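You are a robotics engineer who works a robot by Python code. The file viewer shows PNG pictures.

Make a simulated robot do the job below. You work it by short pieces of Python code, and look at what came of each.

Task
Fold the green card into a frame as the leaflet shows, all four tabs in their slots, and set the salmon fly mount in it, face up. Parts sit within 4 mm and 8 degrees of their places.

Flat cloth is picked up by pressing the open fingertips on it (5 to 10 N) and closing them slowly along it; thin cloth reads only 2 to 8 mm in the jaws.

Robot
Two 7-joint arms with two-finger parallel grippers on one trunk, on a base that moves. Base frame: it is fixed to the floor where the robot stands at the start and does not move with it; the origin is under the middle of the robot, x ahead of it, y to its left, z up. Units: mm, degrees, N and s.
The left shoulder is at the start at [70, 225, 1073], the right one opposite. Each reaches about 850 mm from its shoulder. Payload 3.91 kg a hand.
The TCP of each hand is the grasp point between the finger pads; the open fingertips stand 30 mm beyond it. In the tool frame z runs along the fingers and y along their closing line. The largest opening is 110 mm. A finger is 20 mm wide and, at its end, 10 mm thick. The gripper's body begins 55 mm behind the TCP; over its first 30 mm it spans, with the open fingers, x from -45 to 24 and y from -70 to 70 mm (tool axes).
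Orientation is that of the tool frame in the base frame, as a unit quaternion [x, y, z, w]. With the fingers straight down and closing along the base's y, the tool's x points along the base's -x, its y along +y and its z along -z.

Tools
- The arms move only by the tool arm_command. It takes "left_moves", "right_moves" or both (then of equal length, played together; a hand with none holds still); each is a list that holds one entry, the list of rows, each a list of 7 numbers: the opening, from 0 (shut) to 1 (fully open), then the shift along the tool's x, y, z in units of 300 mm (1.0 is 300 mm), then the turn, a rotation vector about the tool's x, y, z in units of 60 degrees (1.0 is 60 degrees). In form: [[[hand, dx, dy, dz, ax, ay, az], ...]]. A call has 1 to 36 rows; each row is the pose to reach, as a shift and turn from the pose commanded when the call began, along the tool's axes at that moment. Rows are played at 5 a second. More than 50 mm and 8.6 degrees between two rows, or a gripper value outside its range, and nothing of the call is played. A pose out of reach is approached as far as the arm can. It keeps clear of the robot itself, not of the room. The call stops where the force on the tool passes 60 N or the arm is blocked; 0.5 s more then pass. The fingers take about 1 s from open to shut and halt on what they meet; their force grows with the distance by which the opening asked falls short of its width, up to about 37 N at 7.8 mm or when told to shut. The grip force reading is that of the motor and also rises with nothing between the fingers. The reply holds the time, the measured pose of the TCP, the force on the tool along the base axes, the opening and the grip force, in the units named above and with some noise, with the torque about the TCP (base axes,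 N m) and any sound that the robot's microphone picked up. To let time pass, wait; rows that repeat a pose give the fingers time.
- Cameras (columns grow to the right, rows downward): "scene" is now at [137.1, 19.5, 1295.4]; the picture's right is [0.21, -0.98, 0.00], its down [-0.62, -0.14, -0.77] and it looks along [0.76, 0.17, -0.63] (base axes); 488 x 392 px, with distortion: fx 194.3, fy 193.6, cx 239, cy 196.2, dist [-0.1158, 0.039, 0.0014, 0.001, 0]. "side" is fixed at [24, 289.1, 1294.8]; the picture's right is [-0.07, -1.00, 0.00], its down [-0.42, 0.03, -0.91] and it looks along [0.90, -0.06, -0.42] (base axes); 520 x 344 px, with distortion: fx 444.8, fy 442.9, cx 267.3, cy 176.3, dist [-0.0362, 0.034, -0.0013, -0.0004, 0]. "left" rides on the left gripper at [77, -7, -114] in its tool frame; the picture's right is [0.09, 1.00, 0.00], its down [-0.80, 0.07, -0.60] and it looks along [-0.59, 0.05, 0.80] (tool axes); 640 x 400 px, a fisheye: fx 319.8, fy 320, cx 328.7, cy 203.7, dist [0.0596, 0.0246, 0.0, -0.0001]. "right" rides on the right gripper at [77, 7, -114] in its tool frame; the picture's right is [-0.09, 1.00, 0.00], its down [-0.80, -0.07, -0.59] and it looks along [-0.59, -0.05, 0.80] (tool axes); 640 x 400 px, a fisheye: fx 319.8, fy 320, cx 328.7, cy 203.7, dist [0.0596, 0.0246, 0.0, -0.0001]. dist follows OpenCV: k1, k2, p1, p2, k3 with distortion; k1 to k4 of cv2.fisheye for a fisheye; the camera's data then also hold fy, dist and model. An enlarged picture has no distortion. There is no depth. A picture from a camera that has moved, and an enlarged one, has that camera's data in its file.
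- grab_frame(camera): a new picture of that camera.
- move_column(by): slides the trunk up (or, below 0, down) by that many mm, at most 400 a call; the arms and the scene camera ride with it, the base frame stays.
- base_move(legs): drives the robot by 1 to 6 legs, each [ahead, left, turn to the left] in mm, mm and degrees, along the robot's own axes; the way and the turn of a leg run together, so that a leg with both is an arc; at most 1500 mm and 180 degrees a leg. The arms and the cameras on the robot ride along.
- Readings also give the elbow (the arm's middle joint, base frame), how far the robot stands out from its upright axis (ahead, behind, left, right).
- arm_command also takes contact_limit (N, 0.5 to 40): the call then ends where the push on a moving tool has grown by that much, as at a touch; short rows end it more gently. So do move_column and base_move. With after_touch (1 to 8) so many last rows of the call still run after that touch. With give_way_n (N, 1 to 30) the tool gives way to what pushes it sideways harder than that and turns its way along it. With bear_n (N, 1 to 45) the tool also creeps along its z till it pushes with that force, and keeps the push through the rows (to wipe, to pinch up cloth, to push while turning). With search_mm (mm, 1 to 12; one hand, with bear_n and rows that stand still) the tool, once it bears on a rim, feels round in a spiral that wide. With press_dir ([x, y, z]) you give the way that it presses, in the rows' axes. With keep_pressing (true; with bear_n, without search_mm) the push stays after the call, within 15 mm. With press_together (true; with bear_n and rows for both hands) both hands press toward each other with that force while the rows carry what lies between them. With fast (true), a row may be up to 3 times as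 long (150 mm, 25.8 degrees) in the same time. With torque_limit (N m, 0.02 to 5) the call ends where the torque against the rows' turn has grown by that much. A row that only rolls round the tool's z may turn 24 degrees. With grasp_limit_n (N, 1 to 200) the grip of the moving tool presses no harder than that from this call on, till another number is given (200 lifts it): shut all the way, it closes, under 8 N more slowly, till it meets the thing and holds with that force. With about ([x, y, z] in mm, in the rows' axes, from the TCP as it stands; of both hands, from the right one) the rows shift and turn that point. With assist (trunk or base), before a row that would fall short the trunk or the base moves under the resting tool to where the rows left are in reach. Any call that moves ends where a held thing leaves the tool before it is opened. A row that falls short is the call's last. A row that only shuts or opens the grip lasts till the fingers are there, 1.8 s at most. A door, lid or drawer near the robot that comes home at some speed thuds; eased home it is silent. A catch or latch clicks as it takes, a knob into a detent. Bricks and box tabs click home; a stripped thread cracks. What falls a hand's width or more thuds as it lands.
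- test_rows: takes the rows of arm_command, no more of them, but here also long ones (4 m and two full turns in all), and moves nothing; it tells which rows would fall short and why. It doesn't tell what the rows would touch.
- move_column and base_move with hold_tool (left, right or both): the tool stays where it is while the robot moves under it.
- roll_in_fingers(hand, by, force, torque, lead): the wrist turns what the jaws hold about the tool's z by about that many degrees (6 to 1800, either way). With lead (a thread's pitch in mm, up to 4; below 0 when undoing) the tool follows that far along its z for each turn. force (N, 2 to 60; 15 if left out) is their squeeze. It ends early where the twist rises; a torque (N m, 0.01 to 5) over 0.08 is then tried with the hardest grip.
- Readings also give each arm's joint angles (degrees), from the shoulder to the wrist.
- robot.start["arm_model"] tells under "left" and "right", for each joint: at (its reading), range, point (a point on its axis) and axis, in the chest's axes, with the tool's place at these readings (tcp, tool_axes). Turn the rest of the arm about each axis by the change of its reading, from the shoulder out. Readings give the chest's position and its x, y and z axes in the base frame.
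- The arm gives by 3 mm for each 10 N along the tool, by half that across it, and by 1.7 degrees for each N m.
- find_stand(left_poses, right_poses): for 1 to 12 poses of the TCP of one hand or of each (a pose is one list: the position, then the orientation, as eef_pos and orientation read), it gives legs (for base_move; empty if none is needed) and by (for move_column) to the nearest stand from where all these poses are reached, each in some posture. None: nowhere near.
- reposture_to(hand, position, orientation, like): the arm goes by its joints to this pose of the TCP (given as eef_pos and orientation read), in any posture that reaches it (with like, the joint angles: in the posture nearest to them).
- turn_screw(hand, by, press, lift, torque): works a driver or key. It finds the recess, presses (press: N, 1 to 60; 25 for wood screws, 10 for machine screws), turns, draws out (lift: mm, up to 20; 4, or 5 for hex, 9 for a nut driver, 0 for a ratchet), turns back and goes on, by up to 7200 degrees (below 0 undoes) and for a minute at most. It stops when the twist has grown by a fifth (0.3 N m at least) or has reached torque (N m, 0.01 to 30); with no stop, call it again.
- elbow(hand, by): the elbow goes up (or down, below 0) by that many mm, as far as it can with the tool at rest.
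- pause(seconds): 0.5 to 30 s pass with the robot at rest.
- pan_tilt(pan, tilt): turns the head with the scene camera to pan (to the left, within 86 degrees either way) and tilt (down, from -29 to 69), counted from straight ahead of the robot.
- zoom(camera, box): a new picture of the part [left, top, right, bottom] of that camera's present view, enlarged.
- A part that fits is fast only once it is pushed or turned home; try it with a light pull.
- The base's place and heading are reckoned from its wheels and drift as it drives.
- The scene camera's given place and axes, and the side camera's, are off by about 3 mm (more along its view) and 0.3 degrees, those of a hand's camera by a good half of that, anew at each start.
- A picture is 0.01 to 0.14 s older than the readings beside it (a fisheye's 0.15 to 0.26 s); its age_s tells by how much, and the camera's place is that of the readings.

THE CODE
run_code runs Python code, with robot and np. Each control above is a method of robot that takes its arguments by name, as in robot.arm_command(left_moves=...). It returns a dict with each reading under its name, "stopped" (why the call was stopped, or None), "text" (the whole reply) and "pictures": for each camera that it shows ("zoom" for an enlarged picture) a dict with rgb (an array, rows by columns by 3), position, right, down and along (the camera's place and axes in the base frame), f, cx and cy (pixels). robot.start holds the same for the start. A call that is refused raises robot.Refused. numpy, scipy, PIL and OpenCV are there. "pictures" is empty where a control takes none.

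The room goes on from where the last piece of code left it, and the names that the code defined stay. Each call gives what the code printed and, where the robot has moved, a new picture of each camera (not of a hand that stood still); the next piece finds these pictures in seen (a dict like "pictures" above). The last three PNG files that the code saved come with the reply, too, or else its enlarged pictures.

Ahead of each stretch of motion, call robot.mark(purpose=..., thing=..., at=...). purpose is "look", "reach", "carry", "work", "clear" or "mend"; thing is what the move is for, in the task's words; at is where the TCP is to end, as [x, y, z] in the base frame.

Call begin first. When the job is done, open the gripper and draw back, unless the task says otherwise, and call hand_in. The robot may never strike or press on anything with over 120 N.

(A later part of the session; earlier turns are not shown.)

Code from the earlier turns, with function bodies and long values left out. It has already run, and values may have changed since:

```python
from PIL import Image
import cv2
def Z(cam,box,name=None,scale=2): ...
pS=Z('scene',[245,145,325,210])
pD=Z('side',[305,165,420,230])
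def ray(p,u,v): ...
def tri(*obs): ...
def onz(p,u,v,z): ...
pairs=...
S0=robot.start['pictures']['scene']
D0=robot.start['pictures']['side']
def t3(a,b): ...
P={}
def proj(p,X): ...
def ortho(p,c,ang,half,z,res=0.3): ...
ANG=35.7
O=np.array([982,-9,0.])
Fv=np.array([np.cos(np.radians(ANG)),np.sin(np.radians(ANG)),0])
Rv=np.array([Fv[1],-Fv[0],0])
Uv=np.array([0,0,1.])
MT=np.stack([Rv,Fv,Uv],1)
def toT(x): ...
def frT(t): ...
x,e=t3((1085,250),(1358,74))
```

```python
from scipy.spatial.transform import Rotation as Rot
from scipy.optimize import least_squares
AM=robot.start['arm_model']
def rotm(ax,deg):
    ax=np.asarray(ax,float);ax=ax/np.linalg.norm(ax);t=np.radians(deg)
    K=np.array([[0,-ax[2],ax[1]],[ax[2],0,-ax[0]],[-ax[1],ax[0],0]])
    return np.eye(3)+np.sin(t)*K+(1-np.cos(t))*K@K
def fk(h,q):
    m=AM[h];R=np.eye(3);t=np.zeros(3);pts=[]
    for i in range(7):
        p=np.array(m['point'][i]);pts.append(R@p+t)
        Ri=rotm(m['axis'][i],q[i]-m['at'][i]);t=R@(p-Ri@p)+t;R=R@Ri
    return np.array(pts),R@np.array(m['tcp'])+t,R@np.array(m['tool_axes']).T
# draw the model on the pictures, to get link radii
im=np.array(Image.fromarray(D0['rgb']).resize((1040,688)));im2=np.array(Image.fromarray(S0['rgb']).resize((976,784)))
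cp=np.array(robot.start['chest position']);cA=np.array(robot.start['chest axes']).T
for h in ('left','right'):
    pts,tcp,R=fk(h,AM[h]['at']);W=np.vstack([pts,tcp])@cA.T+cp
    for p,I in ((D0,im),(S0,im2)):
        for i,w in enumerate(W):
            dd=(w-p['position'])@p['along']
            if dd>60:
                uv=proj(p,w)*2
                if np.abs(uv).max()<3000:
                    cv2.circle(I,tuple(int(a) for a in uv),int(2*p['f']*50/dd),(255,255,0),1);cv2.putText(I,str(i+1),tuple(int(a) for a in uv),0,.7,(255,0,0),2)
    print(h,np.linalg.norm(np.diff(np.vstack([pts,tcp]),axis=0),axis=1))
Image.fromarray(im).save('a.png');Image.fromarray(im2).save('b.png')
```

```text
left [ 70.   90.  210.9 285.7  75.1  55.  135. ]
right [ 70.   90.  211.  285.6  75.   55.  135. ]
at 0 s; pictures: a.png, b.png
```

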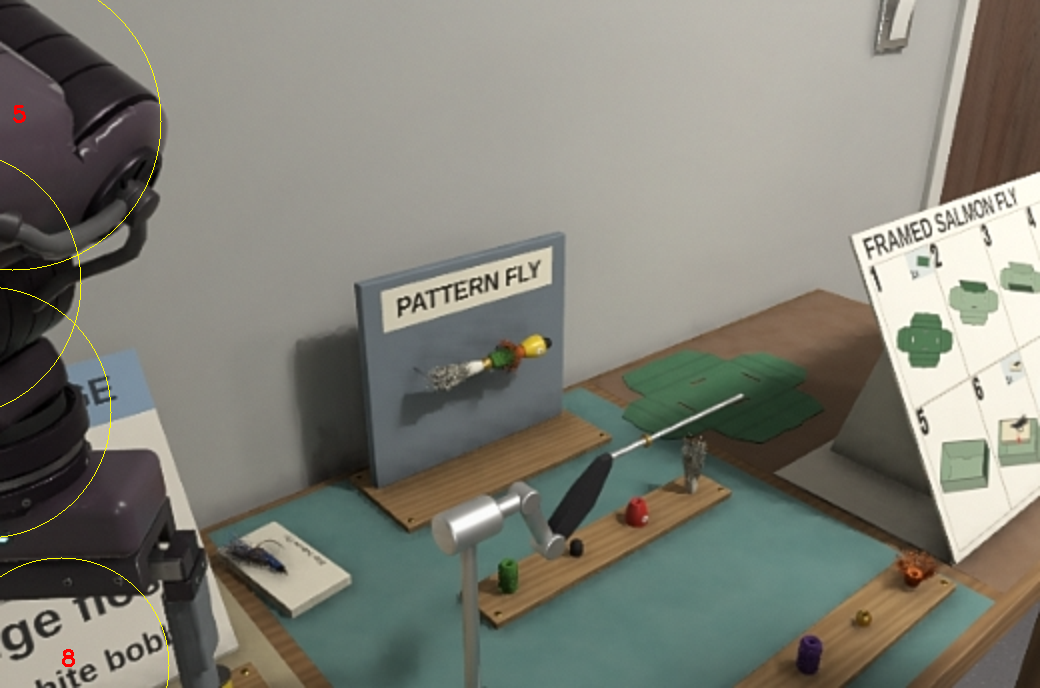

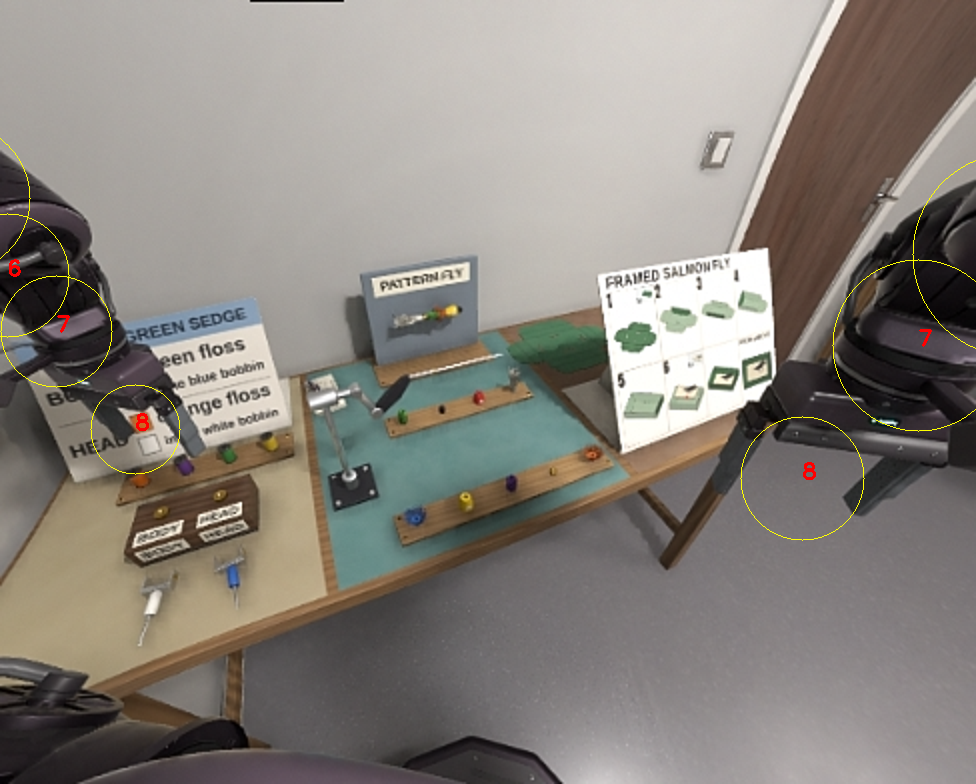

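```python
import time
Z0=782.
def Rdown(xdir,tilt_axis=None,tilt=0):
    x=np.array(xdir,float);z=np.array([0,0,-1.]);R=np.stack([x,np.cross(z,x),z],1)
    return R if tilt_axis is None else rotm(tilt_axis,tilt)@R
def sdbox(P,c,half,R=np.eye(3)):
    d=np.abs((P-np.array(c))@R)-np.array(half)
    return np.linalg.norm(np.maximum(d,0),axis=1)+np.minimum(d.max(1),0)
Rl=rotm([1,0,0],-np.degrees(np.arctan2(150,272)))
def obst(P):
    return {'leaf':sdbox(P,(100,-283,924),(213,4,157),Rl),'wedge':sdbox(P,(100,-230,880),(160,45,100)),'pat':sdbox(P,(-322,75,896),(122,10,116)),'wall':150-P[:,1],
            'vise':sdbox(P,(-435,-245,890),(145,20,110)),'recipe':sdbox(P,(-820,40,890),(185,50,115)),'tuft':sdbox(P,(-214,-137,820),(15,15,45))}
def armpts(pts):
    S=[];r=[]
    for a,b,n,rad in ((1,3,6,60),(3,4,10,52),(4,5,2,52),(5,6,3,48)):
        for s in np.linspace(0,1,n+1): S.append(pts[a]*(1-s)+pts[b]*s);r.append(rad)
    return np.array(S),np.array(r)
def stand_T(st):
    c,f,hd,z=st;A=rotm([0,0,1],90+hd);return np.array([c,f,z]),A
def clear(h,q,st,detail=False):
    o,A=stand_T(st);pts,tcp,R=fk(h,q);S,r=armpts(pts@A.T+o);ob=obst(S)
    if detail: return {k:round(float((v-r).min())) for k,v in ob.items()}
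    return np.min([v-r for v in ob.values()],0)
def ik(h,pT,RT,st,q0,want=50,wq=0.002):
    o,A=stand_T(st);p=(np.array(pT)-o)@A;Rg=A.T@RT;rg=np.array(AM[h]['range'])
    def res(q):
        pts,tcp,R=fk(h,q);S,r=armpts(pts@A.T+o);c=np.min([v-r for v in obst(S).values()],0)
        return np.r_[tcp-p,300*Rot.from_matrix(R@Rg.T).as_rotvec(),0.03*np.maximum(want-c,0),wq*(q-q0)]
    s=least_squares(res,np.clip(q0,rg[:,0]+3.1,rg[:,1]-3.1),bounds=(rg[:,0]+3,rg[:,1]-3),max_nfev=40)
    return s.x,np.linalg.norm(s.fun[:6]),clear(h,s.x,st).min()
def tipP(tip,R): return np.array(tip)-30*R[:,2]
RRh=Rdown((1,0,0),(0,1,0),35);RLh=Rdown((-1,0,0),(0,1,0),-35)
keys=[('left','far',(0,57,812),Rdown((-1,0,0))),('left','near',(0,-57,812),Rdown((-1,0,0))),('left','left',(-85,0,812),Rdown((0,-1,0))),('left','hold',tipP((-35,0,790),RLh),RLh),
('right','hold',tipP((60,0,790),RRh),RRh),('right','right',(85,0,812),Rdown((0,-1,0)))]
t=time.time()
for st in [(0,-560,0,1250),(60,-540,0,1250),(0,-500,0,1300),(-100,-540,-15,1250)]:
    print(st)
    for h,n,p,R in keys:
        best=None
        for q0 in (AM['right']['at'],AM['left']['at'],[90,10,-90,60,-40,60,50]):
            q,e,c=ik(h,p,R,st,np.array(q0,float))
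            if best is None or (min(c,50)-10*e)>best[0]: best=(min(c,50)-10*e,q,e,c)
        print('  ',h,n,best[1],round(best[2],1),round(best[3]))
    print(time.time()-t)
```

```text
(0, -560, 0, 1250)
   left far [  76.3  -20.  -144.    16.7  -54.6   39.7   56.8] 11.7 38
   left near [  84.     1.2 -118.6   64.9  -61.3    6.3   66.8] 0.0 60
   left left [  91.2    3.7 -136.5   61.6  -47.7   21.4  155.7] 0.0 80
   left hold [  86.3   20.3 -133.5   67.4  -14.1   30.7   65.9] 0.1 24
   right hold [  86.2   23.4 -132.8   68.1  -15.7   31.6   62.7] 0.0 52
   right right [  91.2    3.4 -136.5   61.5  -47.8   21.5  155.8] 0.0 84
3.1443798542022705
(60, -540, 0, 1250)
   left far [  84.7   -5.6 -136.    40.8  -52.7   28.7   58.4] 0.0 41
   left near [  95.8    6.2 -136.    81.8  -45.5   11.7   77.9] 0.0 72
   left left [  94.    14.4 -136.9   72.6  -46.3   16.3  153. ] 0.0 80
   left hold [  89.    29.  -136.8   74.4  -12.8   30.8   61.6] 0.1 24
   right hold [  81.7   21.2 -122.    70.4  -24.7   23.7   59.9] 0.0 56
   right right [  89.6   -2.7 -133.1   60.1  -50.9   19.7  160. ] 0.0 89
6.3455610275268555
(0, -500, 0, 1300)
   left far [  73.5  -12.6 -125.6   30.3  -58.8   17.6   52.9] 0.0 41
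   left near [  76.     4.8 -116.2   72.5  -60.    -5.3   69.5] 0.0 78
   left left [  87.     7.4 -135.7   71.6  -44.7   10.4  159.8] 0.0 80
   left hold [  84.6   20.4 -142.    75.3   -3.5   22.1   69.4] 0.1 24
   right hold [  68.5   32.8 -108.6   73.4  -32.9   17.5   42.7] 0.0 60
   right right [  87.     7.2 -135.7   71.6  -44.8   10.4  159.9] 0.0 98
9.731557369232178
(-100, -540, -15, 1250)
   left far [  83.9   -7.3 -137.7   37.4  -52.3   31.1   73.1] 0.0 41
   left near [  85.     7.1 -118.7   72.2  -60.5    3.9   82.4] 0.0 78
   left left [  92.7   14.6 -132.9   75.   -49.3   12.8  169. ] 0.0 80
   left hold [  90.2   30.7 -137.3   83.2   -9.    16.    76.1] 0.1 24
   right hold [  86.5    9.  -144.    54.9   -4.7   45.7   65.4] 0.0 28
   right right [  89.5   -5.6 -139.6   52.7  -46.9   27.1  144.3] 0.0 64
12.552255153656006
at 0 s; pictures: none, as the robot has not moved
```

```python
ST={}
def upd(r):
    ST.update({k:v for k,v in r.items() if k!='pictures'});return r
upd(robot.start)
def quat(R): return [float(a) for a in Rot.from_matrix(R).as_quat()]
robot.mark(purpose='reach',thing='green card',at=[480,60,1180])
r=upd(robot.move_column(by=200));print(r['text'])
zc=r['chest position'][2]
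st0=(0,-2000,0,zc)   # model only: robot frame -> 'table' axes, far from all obstacles
A0=rotm([0,0,1],90)
qL,e,_=ik('left',(-60,-2000+480,1180),Rdown((-1,0,0)),st0,np.array([130,10,-125,90,-70,40,70.]));print(qL,e)
qR,e,_=ik('right',(170,-2000+480,1180),RRh,st0,np.array([130,30,-130,90,-30,50,60.]));print(qR,e)
for h,q in(('left',qL),('right',qR)): print(fk(h,q)[0][3:6]+[0,0,zc])
```

```text
time: 3.0
left_eef_pos: [351.8, 486.6, 1185.5]
left_orientation: [-0.001, 1.0, -0.001, -0.001]
left_ft_force: [0.3, 0.1, -0.7]
left_ft_torque: [0.01, -0.02, -0.02]
left_opening: 110.1
left_finger_force: 0.1
left_joint angles: [11.3, 126.7, -8.3, 106.2, -83.8, 35.8, 101.7]
left_elbow: [54.1, 466.7, 1451.6]
right_eef_pos: [389.7, -210.7, 1238.7]
right_orientation: [0.0, 1.0, 0.0, -0.002]
right_ft_force: [0.2, 0.2, 0.4]
right_ft_torque: [0.01, -0.04, -0.03]
right_opening: 110.1
right_finger_force: 0.0
right_joint angles: [158.5, 41.8, -127.7, 116.7, -83.8, 47.6, 150.6]
right_elbow: [164.4, -410.6, 1487.4]
trunk travel left (down, up): [-768.0, 172.0]
robot x, y, heading: [-2.3, 2.9, 0.2]
stands out: [442.0, 265.0, 557.0, 489.0]
chest position: [4.6, 1.8, 1273.5]
chest axes: [[1.0, 0.0, -0.0029], [0.0, 1.0, -0.001], [0.0029, 0.001, 1.0]]
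head pan, tilt: [12.3, 39.1]
[ 134.8   14.8 -119.5   92.5  -72.5   42.4   72.9] 0.0003667424369709799
[ 142.5   52.1 -136.5  106.   -44.1   48.7   67. ] 0.0004372068097163772
[[ 282.4  283.5 1475.2]
 [ 431.6   45.1 1425.4]
 [ 480.    59.9 1370. ]]
[[ 197.  -454.3 1419.9]
 [ 428.1 -289.4 1388.8]
 [ 480.  -279.  1335.6]]
at 3 s; pictures: scene, right, left, side
```

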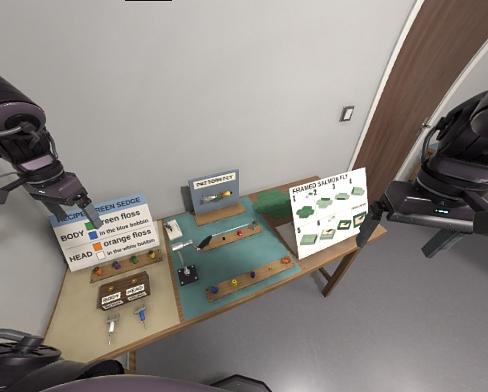

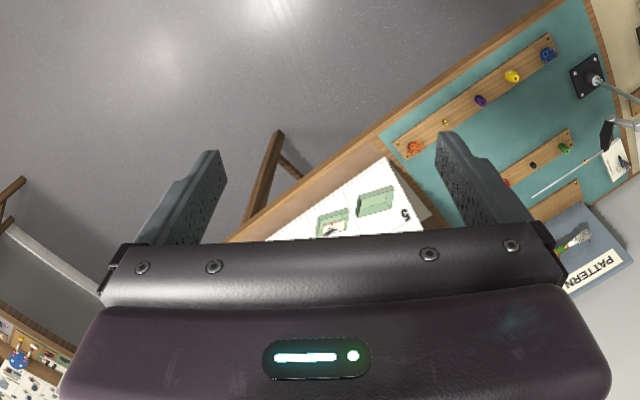

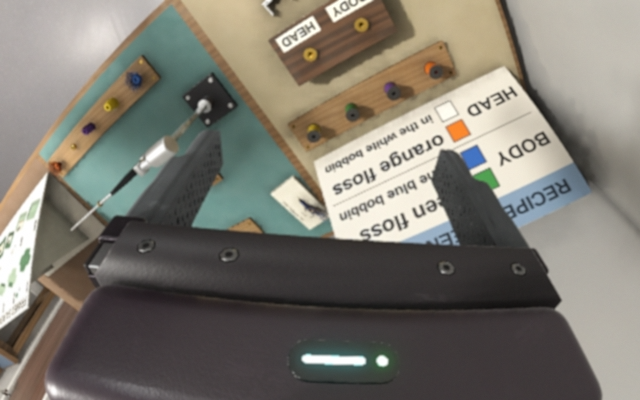

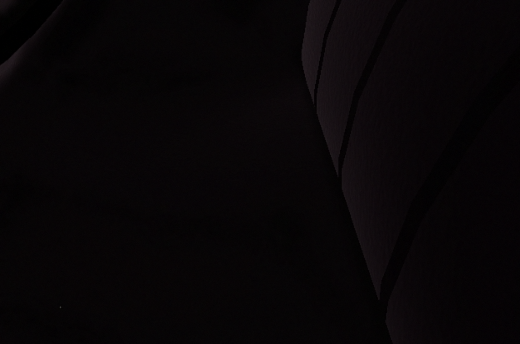

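```python
from scipy.spatial.transform import Slerp
CMD={};OPEN={'left':110.,'right':110.}
def meas(h): return np.array(ST[h+'_eef_pos'],float),Rot.from_quat(ST[h+'_orientation']).as_matrix()
def sync(h=None):
    for k in ([h] if h else ['left','right']): CMD[k]=meas(k)
sync()
def interp(h,wps,step=40,astep=7,ns=None):
    # wps: list of (pos,R,opening mm), base frame
    p,R=CMD[h];o=OPEN[h];out=[];N=[]
    for i,(p2,R2,o2) in enumerate(wps):
        p2=np.array(p2,float);rv=Rot.from_matrix(R2@R.T).as_rotvec()
        n=max(1,int(np.ceil(max(np.linalg.norm(p2-p)/step,np.degrees(np.linalg.norm(rv))/astep)))) if ns is None else ns[i]
        N.append(n)
        for k in range(1,n+1):
            s=k/n;out.append((p+(p2-p)*s,Rot.from_rotvec(rv*s).as_matrix()@R,o+(o2-o)*s))
        p,R,o=p2,R2,o2
    return out,N
def rows_of(h,poses):
    p0,R0=CMD[h]
    return [[float(np.clip(o/110,0,1))]+[float(a) for a in R0.T@(p-p0)/300]+[float(a) for a in np.degrees(Rot.from_matrix(R0.T@R).as_rotvec())/60] for p,R,o in poses]
def goB(left=None,right=None,step=40,astep=7,test=False,**kw):
    W={h:w for h,w in (('left',left),('right',right)) if w}
    ns=np.max([interp(h,w,step,astep)[1] for h,w in W.items()],0)
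    PS={h:interp(h,w,ns=ns)[0] for h,w in W.items()}
    args={h+'_moves':[rows_of(h,ps)] for h,ps in PS.items()}
    if test: return robot.test_rows(**args)
    r=upd(robot.arm_command(**args,**kw))
    for h,ps in PS.items():
        if r['stopped']: sync(h)
        else: CMD[h]=ps[-1][:2]
        OPEN[h]=ps[-1][2]
    return r
robot.mark(purpose='reach',thing='green card',at=[480,-170,1180])
r=goB(right=[((480,-170,1180),A0.T@RRh,0)]);print(r['text']);print(r['pictures'].keys())
robot.mark(purpose='reach',thing='green card',at=[480,60,1180])
r=upd(robot.reposture_to(hand='left',position=[480,60,1180],orientation=quat(A0.T@Rdown((-1,0,0))),like=[float(a) for a in qL]));print(r['text']);sync('left')
```

```text
time: 6.9
left_eef_pos: [352.1, 487.2, 1185.3]
left_orientation: [-0.001, 1.0, -0.001, -0.001]
left_ft_force: [0.0, 0.0, 0.7]
left_ft_torque: [0.02, -0.02, -0.03]
left_opening: 110.1
left_finger_force: 0.2
left_joint angles: [11.4, 126.8, -8.3, 106.1, -84.0, 36.0, 101.6]
left_elbow: [54.5, 466.8, 1449.6]
right_eef_pos: [479.8, -171.0, 1181.6]
right_orientation: [0.674, -0.674, -0.211, -0.215]
right_ft_force: [-1.0, -0.4, 0.4]
right_ft_torque: [0.0, -0.02, 0.0]
right_opening: 0.2
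right_finger_force: 25.9
right_joint angles: [135.1, 57.1, -123.7, 106.2, -55.6, 45.4, 62.1]
right_elbow: [201.6, -468.7, 1388.7]
right joints allow a turn about the tool's z of: [110.0, -240.0]
trunk travel left (down, up): [-768.0, 172.0]
robot x, y, heading: [-2.3, 2.9, 0.2]
stands out: [535.0, 265.0, 557.0, 545.0]
chest position: [3.6, 1.5, 1272.9]
chest axes: [[1.0, 0.0, -0.0031], [0.0, 1.0, -0.0006], [0.0031, 0.0006, 1.0]]
head pan, tilt: [12.3, 39.1]
dict_keys([])
time: 12.2
left_eef_pos: [479.4, 59.1, 1179.5]
left_orientation: [0.709, 0.705, -0.001, -0.002]
left_ft_force: [0.3, -0.7, -0.3]
left_ft_torque: [-0.01, 0.04, -0.05]
left_opening: 110.1
left_finger_force: 0.1
left_joint angles: [137.3, 14.9, -120.8, 95.0, -70.1, 43.6, 75.0]
left_elbow: [275.1, 288.1, 1481.8]
right_eef_pos: [480.0, -173.0, 1181.9]
right_orientation: [-0.674, 0.674, 0.212, 0.215]
right_ft_force: [0.9, -0.1, -0.2]
right_ft_torque: [-0.02, -0.01, -0.01]
right_opening: 0.2
right_finger_force: 26.3
right_joint angles: [135.3, 57.3, -123.6, 106.5, -55.6, 45.3, 62.2]
right_elbow: [200.4, -469.9, 1389.0]
trunk travel left (down, up): [-768.0, 172.0]
robot x, y, heading: [-2.3, 2.9, 0.2]
stands out: [550.0, 265.0, 356.0, 548.0]
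chest position: [6.1, -2.0, 1273.3]
chest axes: [[1.0, 0.0, -0.0041], [0.0, 1.0, 0.0012], [0.0041, -0.0012, 1.0]]
head pan, tilt: [12.3, 39.1]
at 12 s; pictures: scene, right, left, side
```

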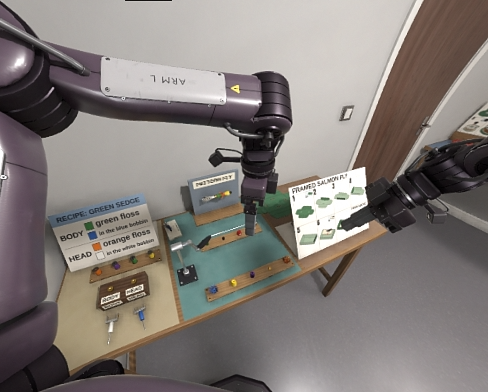

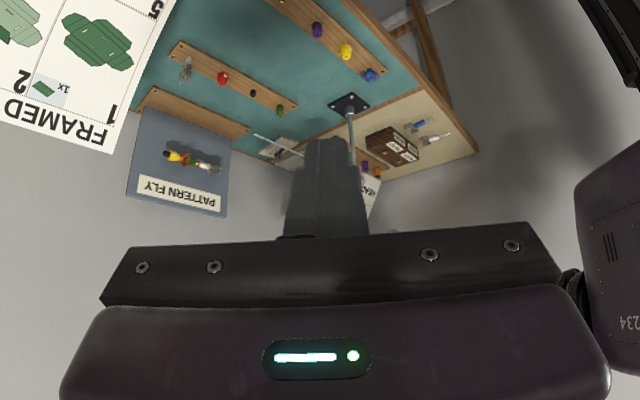

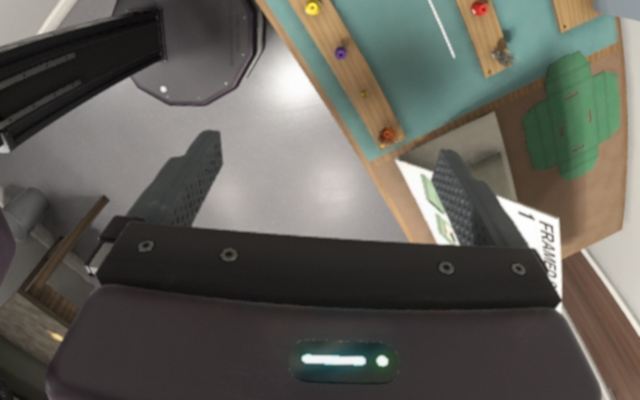

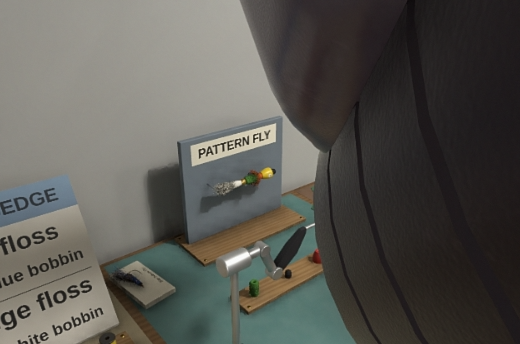

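```python
L=seen['left'];Rr=seen['right'];S1=seen['scene']
for z in (100,150,200,250,300):
    print(z,[onz(L,u,v,z)[:2] for u,v in((160,10),(163,58),(258,20),(205,103),(172,103),(133,83))])
# column's front edges: vertical planes
for p,pts in ((L,[(160,10),(0,52),(163,58),(0,124),(10,152)]),(Rr,[(580,0),(635,100),(603,0),(640,60)])):
    for u,v in pts:
        o,d=ray(p,u,v);print((u,v),[ (o+d*(x-o[0])/d[0]) for x in (0,50)])
print('leg',toT(onz(S1,326,296,0)))
pM=Z('side',[95,245,190,320],'a.png')
pM2=Z('scene',[153,210,193,245],'b.png')
pLg=Z('scene',[290,220,400,310],'c.png')
```

```text
100 [array([-136.6,   79.6]), array([-143.8, -101.9]), array([233.7,  36.3]), array([  15.4, -285.6]), array([-129.4, -287.2]), array([-296.1, -199.6])]
150 [array([-111. ,   81.9]), array([-118.,  -92.]), array([243.7,  40.4]), array([  34.6, -268. ]), array([-104.2, -269.5]), array([-263.9, -185.6])]
200 [array([-85.5,  84.3]), array([-92.2, -82. ]), array([253.7,  44.6]), array([  53.7, -250.4]), array([ -79. , -251.8]), array([-231.7, -171.6])]
250 [array([-60. ,  86.6]), array([-66.3, -72.1]), array([263.7,  48.7]), array([  72.9, -232.7]), array([ -53.8, -234.1]), array([-199.5, -157.6])]
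300 [array([-34.5,  89. ]), array([-40.5, -62.2]), array([273.8,  52.9]), array([  92. , -215.1]), array([ -28.6, -216.4]), array([-167.3, -143.5])]
(160, 10) [array([  0. ,  92.1, 367.6]), array([ 50. ,  96.7, 465.5])]
(0, 52) [array([  0. ,  88.7, 914.4]), array([ 50. ,  93.7, 954.6])]
(163, 58) [array([  0. , -46.6, 378.5]), array([ 50. , -27.3, 475.3])]
(0, 124) [array([  0. ,  -8.2, 955.5]), array([ 50. ,   6.9, 991.4])]
(10, 152) [array([  0. , -54.1, 957.8]), array([ 50. , -34.1, 993.4])]
(580, 0) [array([ -0. ,  30.8, 750.1]), array([ 50. ,  -4.4, 801.1])]
(635, 100) [array([ -0. ,  33. , 980.8]), array([  50. ,   -2.5, 1007.3])]
(603, 0) [array([  0. , -10. , 798.1]), array([ 50. , -40.9, 844. ])]
(640, 60) [array([ -0. ,  -9.2, 934.6]), array([ 50. , -40.2, 966. ])]
leg [ 338.8 -370.7    0. ]
at 12 s; pictures: a.png, b.png, c.png
```

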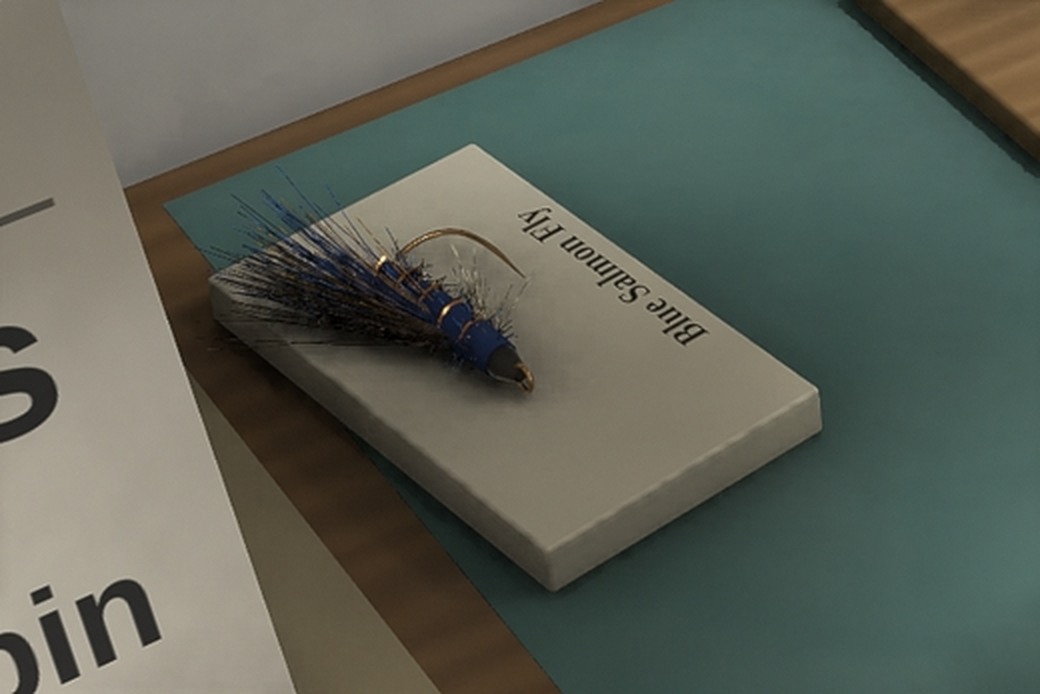

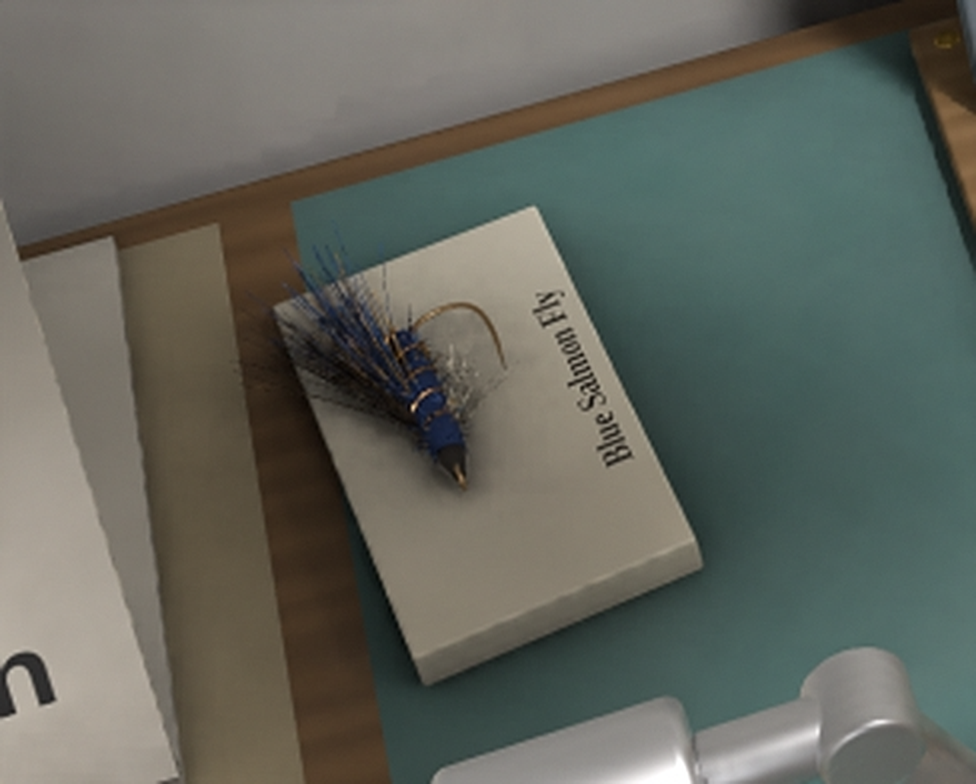

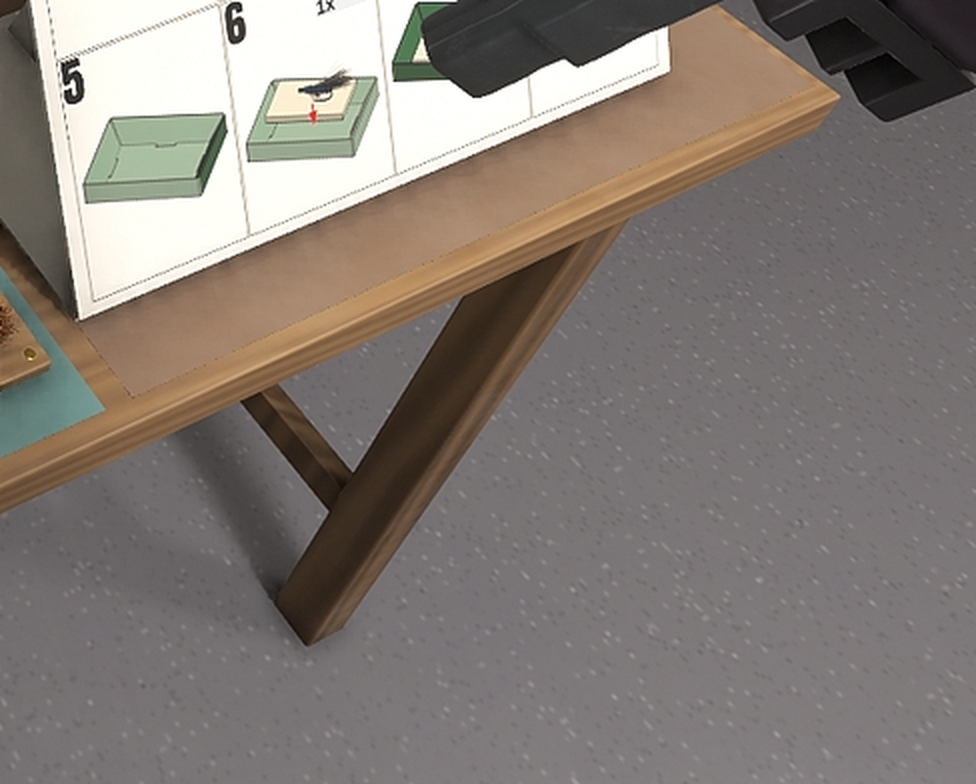

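```python
MC={}
for k,a,b in [('FR',(472,143),(535,206)),('NR',(818,388),(695,537)),('NL',(550,551),(418,659)),('FL',(209,280),(273,307)),('NLb',(554,591),(426,686)),('NRb',(821,428),(703,566))]:
    x,e=tri((pM,a[0]/2-.25,a[1]/2-.25),(pM2,b[0]/2-.25,b[1]/2-.25));MC[k]=toT(x);print(k,MC[k],e)
def leg_to(c,f,hd):
    x,y,h=ST['robot x, y, heading'];t=frT((c,f,0));th=ANG+hd-h
    d=rotm([0,0,1],-(h+th/2))@(t-[x,y,0]);d/=np.sinc(np.radians(th)/2/np.pi)
    return [float(d[0]),float(d[1]),float(th)]
lg=leg_to(10,-485,0);print(lg)
robot.mark(purpose='reach',thing='green card',at=[float(a) for a in frT((-50,-5,1180))])
r=upd(robot.base_move(legs=[lg]));print(r['text']);sync()
robot.mark(purpose='look',thing='green card',at=[float(a) for a in frT((-50,-5,1180))])
r=upd(robot.pan_tilt(pan=0,tilt=62))
```

```text
FR [-546.4   84.7  790.2] [3.5, 3.5]
NR [-529.8  -29.8  790.2] [2.5, 2.5]
NL [-588.9  -38.   789.1] [2.7, 2.7]
FL [-605.9   76.8  789.4] [3.3, 3.3]
NLb [-589.3  -37.9  779.9] [2.6, 2.6]
NRb [-529.9  -29.6  780.4] [2.6, 2.6]
[481.5246561724982, -479.68847231196435, 35.5]
time: 16.6
left_eef_pos: [955.7, 41.0, 1179.6]
left_orientation: [0.456, 0.89, -0.001, -0.001]
left_ft_force: [0.7, 0.0, -0.3]
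left_ft_torque: [-0.02, -0.01, -0.03]
left_opening: 110.1
left_finger_force: 0.1
left_joint angles: [137.3, 15.0, -120.8, 95.1, -70.1, 43.6, 74.9]
left_elbow: [660.0, 106.6, 1481.9]
right_eef_pos: [1091.9, -147.2, 1180.8]
right_orientation: [0.849, -0.433, -0.268, -0.14]
right_ft_force: [0.1, 0.1, 0.8]
right_ft_torque: [-0.03, -0.01, -0.03]
right_opening: 0.2
right_finger_force: 26.3
right_joint angles: [135.2, 57.3, -123.6, 106.6, -55.6, 45.3, 62.2]
right_elbow: [1039.9, -550.3, 1389.7]
trunk travel left (down, up): [-768.0, 172.0]
robot x, y, heading: [601.3, -289.4, 35.8]
stands out: [550.0, 265.0, 356.0, 548.0]
chest position: [606.4, -287.5, 1272.2]
chest axes: [[0.8099, 0.5866, -0.0043], [-0.5866, 0.8099, 0.0013], [0.0042, 0.0015, 1.0]]
head pan, tilt: [12.3, 39.1]
at 18 s; pictures: scene, right, left, side
```

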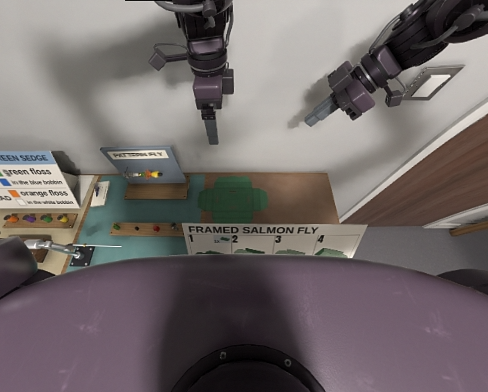

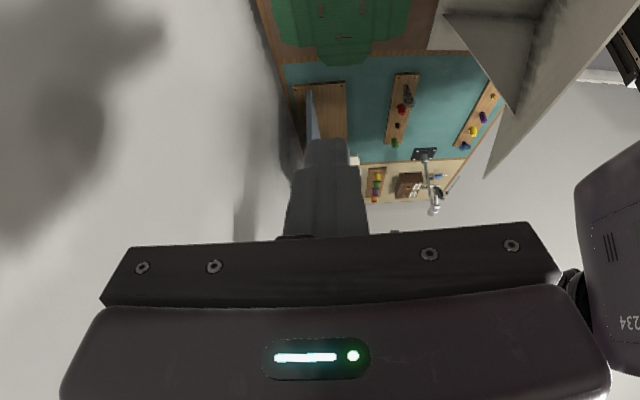

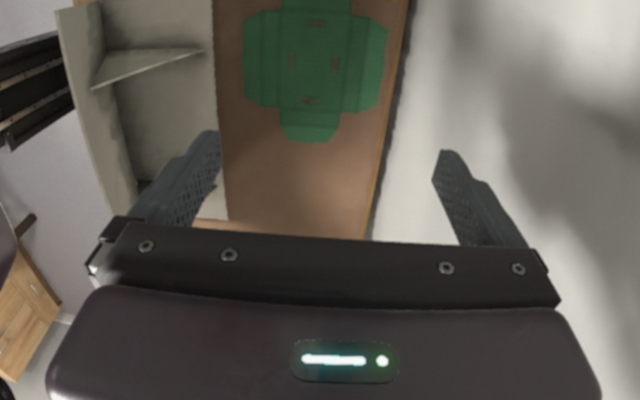

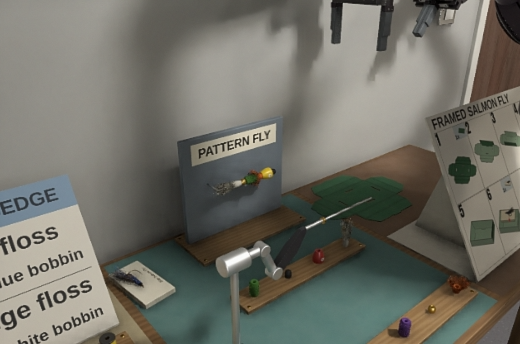

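```python
def zoomT(cam,t,halfpx,name=None,scale=2):
    p=robot.grab_frame(camera=cam)['pictures'][cam];u,v=proj(p,frT(t));H,W=p['rgb'].shape[:2]
    hx=halfpx;hy=halfpx*H/W
    u=np.clip(u,hx,W-hx);v=np.clip(v,hy,H-hy)
    return Z(cam,[int(u-hx),int(v-hy),int(u+hx),int(v+hy)],name,scale)
def orthoT(p,c=(0,0),half=165,z=783.5,res=1/3,name=None,grid=True):
    im=ortho(p,frT((c[0],c[1],0)),ANG,half,z,res).copy()
    if np.isscalar(half): half=(half,half)
    if grid:
        for g in range(-1000,1000,20):
            x=int((g-c[0]+half[0])/res);y=int((half[1]-(g-c[1]))/res)
            if 0<=x<im.shape[1]: cv2.line(im,(x,0),(x,10),(255,255,0),1);cv2.putText(im,str(g),(x-12,22),0,.4,(255,255,0),1)
            if 0<=y<im.shape[0]: cv2.line(im,(0,y),(10,y),(255,255,0),1);cv2.putText(im,str(g),(12,y+4),0,.4,(255,255,0),1)
    if name: Image.fromarray(im).save(name)
    return im
zS=zoomT('scene',(0,0,783),45);zL=zoomT('left',(0,0,783),130);zR=zoomT('right',(-50,0,783),110)
orthoT(zS,name='a.png');orthoT(zL,name='b.png');orthoT(zR,name='c.png')
print(toT(zS['position']),toT(zL['position']),toT(zR['position']))
```

```text
[   6.3 -352.  1464.4] [-132.3    0.3 1294.9] [ 304.2    0.8 1230.6]
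at 18 s; pictures: a.png, b.png, c.png
```

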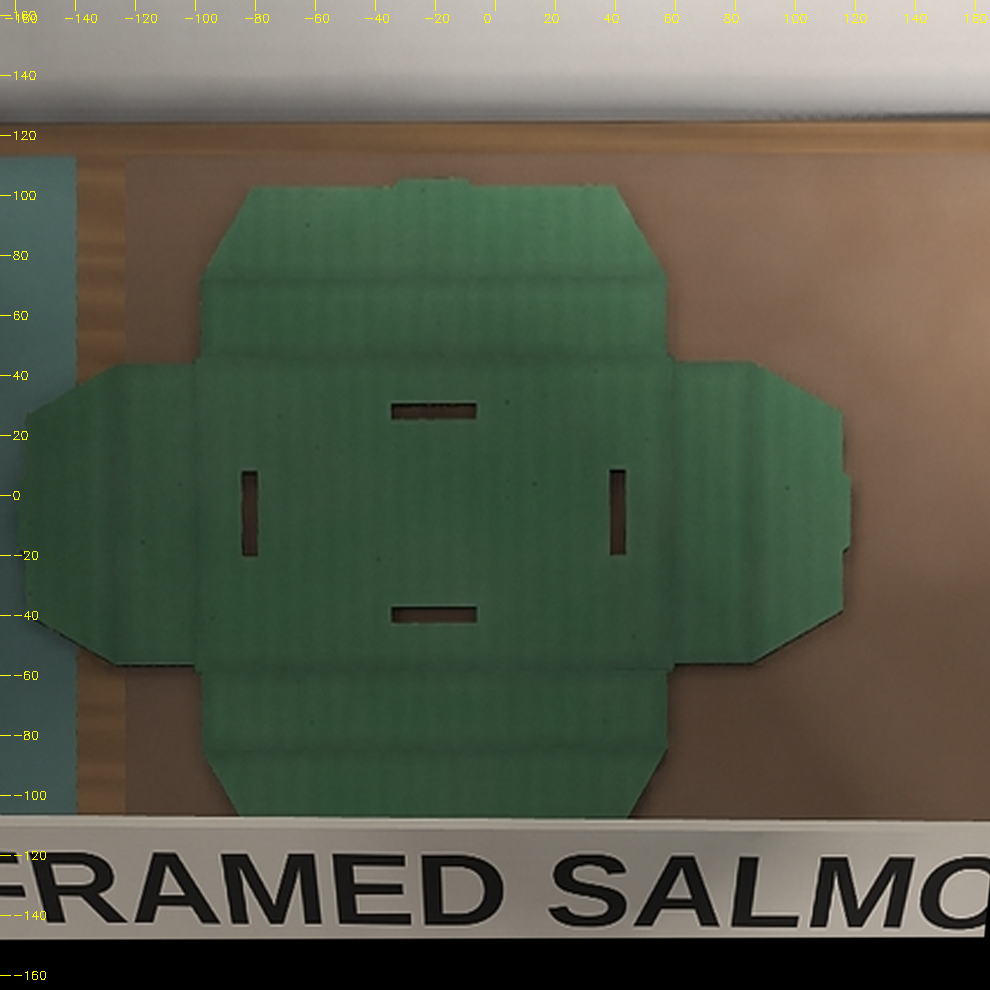

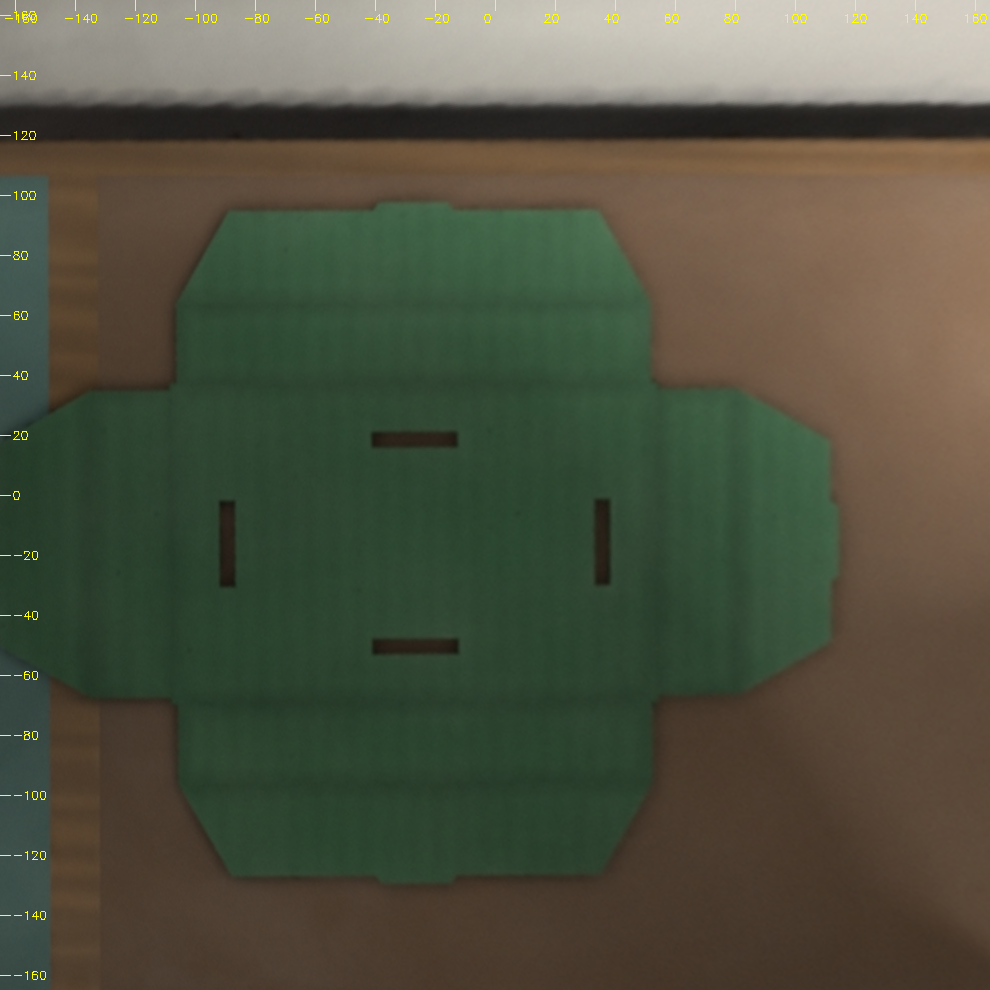

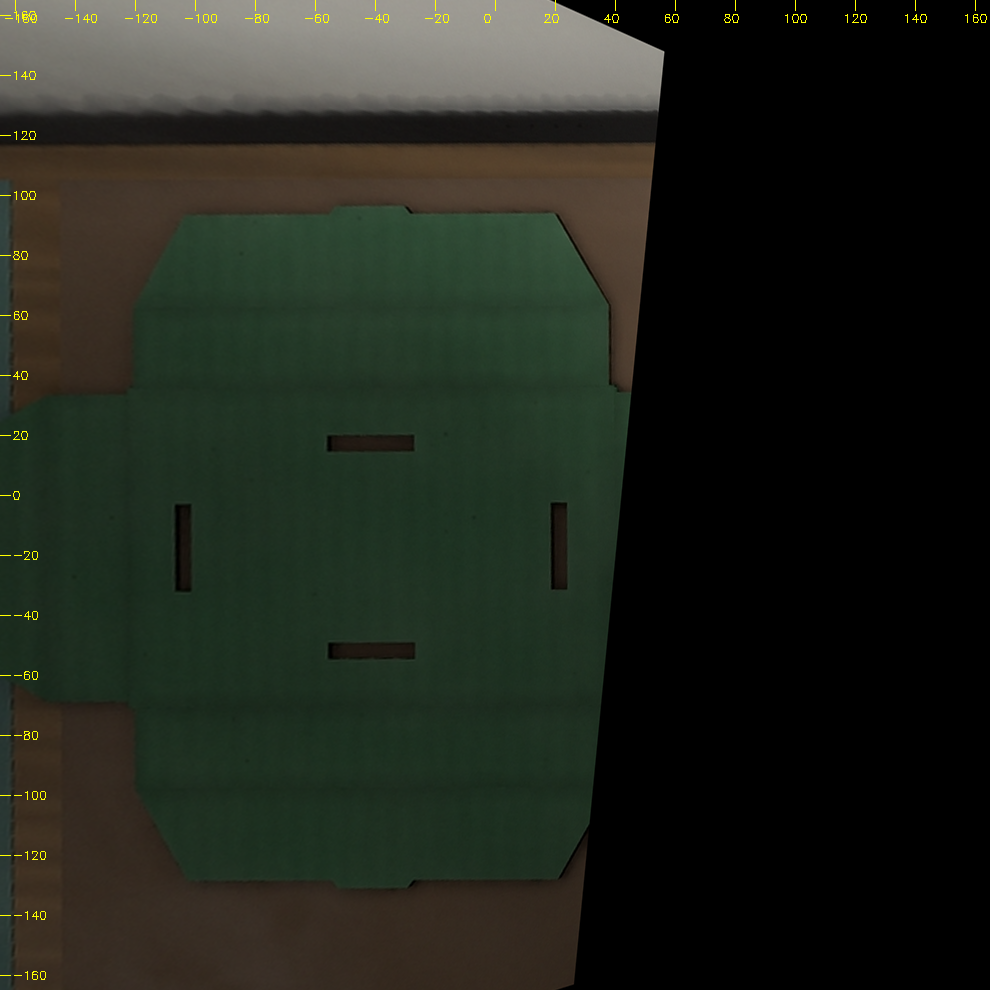

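```python
O_old=O.copy();O=frT((-29,-16,0))
def obst(P):
    return {'leaf':sdbox(P,(100,-276,932),(213,4,157),Rl),'wedge':sdbox(P,(100,-225,890),(160,45,100)),'pat':sdbox(P,(-315,73,905),(122,10,116)),'wall':141-P[:,1],
            'vise':sdbox(P,(-425,-238,900),(145,20,110)),'recipe':sdbox(P,(-800,40,900),(185,50,115)),'tuft':sdbox(P,(-208,-133,835),(15,15,45))}
def curst():
    c=toT(ST['chest position']);return (c[0],c[1],ST['robot x, y, heading'][2]-ANG,c[2])
def go(left=None,right=None,**kw):
    cv=lambda w:[(frT(p),MT@R,o) for p,R,o in w] if w else None
    return goB(cv(left),cv(right),**kw)
def mT(h):
    p,R=meas(h);return toT(p),MT.T@R
def cT(h):
    p,R=CMD[h];return toT(p),MT.T@R
def mark(purpose,thing,t): robot.mark(purpose=purpose,thing=thing,at=[float(a) for a in frT(t)])
KNOWN=set(robot.start.keys())
def rep(r=None,cl=False):
    if r is not None:
        ex=[l for l in r['text'].split('\n') if l.split(':')[0] not in KNOWN and 'allow a turn' not in l]
        print('t',r.get('time'),'stopped:',r['stopped'],ex)
    for h in('left','right'):
        p,R=mT(h);pc,Rc=cT(h)
        print(' ',h,'tcp',p,'err',p-pc,'rot err',np.degrees(Rot.from_matrix(R@Rc.T).as_rotvec()),'F',np.array(ST[h+'_ft_force'])@MT,'open',ST[h+'_opening'],'grip',ST[h+'_finger_force'])
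        if cl: print('     ',ST[h+'_joint angles'],clear(h,ST[h+'_joint angles'],curst(),True))
RL=Rdown((-1,0,0));RRh=Rdown((1,0,0),(0,1,0),42)
wl=[((-10,35,930),RL,110)];wr=[(tipP((50,0,890),RRh),RRh,0)]
print(go(wl,wr,test=True)['text'])
mark('reach','green card',wl[0][0])
r=go(wl,wr,step=25);rep(r,True);print(curst())
```

```text
every row is in reach
t 21.6 stopped: None []
  left tcp [-10.9  34.3 931. ] err [-0.9 -0.7  1. ] rot err [-0.2  0.   0. ] F [-0.   0.5  0.5] open 110.1 grip 0.2
      [106.3, 9.6, -127.4, 89.5, -55.5, 16.1, 79.4] {'leaf': 184, 'wedge': 181, 'pat': 145, 'wall': 54, 'vise': 238, 'recipe': 459, 'tuft': 257}
  right tcp [ 68.1  -0.2 911.3] err [-2.  -0.2 -1. ] rot err [-0.1 -0.  -0.1] F [-0.1  0.5 -0.2] open 0.2 grip 26.2
      [92.9, 40.4, -125.5, 102.8, -19.5, 15.3, 63.9] {'leaf': 118, 'wedge': 134, 'pat': 311, 'wall': 89, 'vise': 443, 'recipe': 727, 'tuft': 348}
(np.float64(35.20282812767878), np.float64(-449.37036317670515), 0.09999999999999432, np.float64(1272.1))
at 22 s; pictures: scene, right, left, side
```

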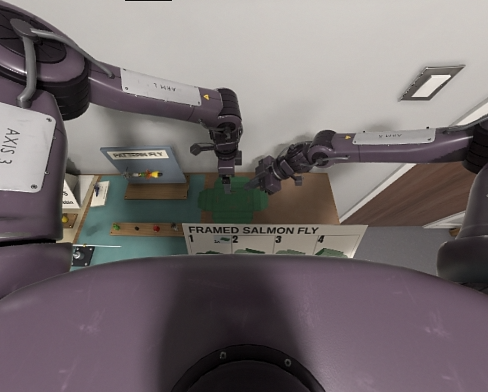

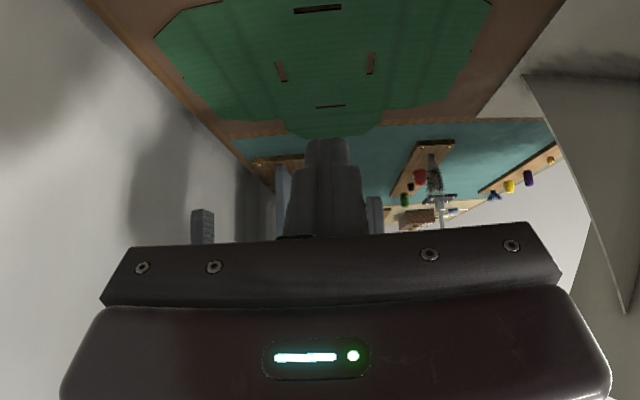

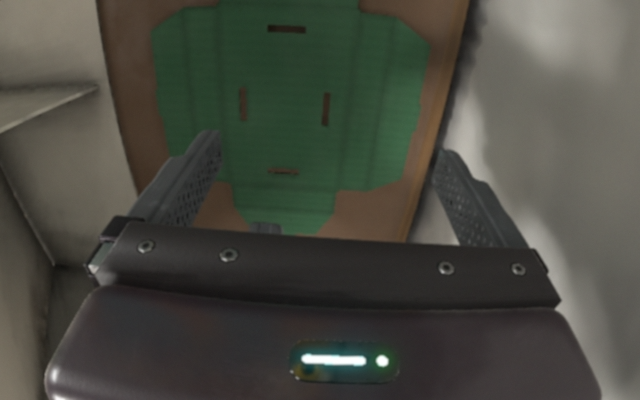

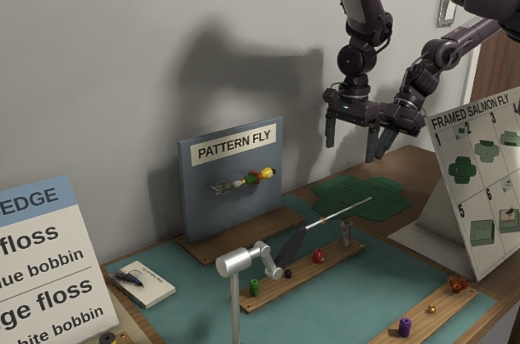

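```python
zL2=Z('left',[125,0,455,230]);zR2=Z('right',[130,0,510,160])
orthoT(zL2,z=797,name='a.png');orthoT(zR2,z=797,name='b.png')
zD2=Z('side',[300,60,470,230],'c.png')
print(toT(zL2['position']),toT(zR2['position']))
```

```text
[ -87.1   28.7 1046.6] [202.2  -7.  946.9]
at 22 s; pictures: a.png, b.png, c.png
```

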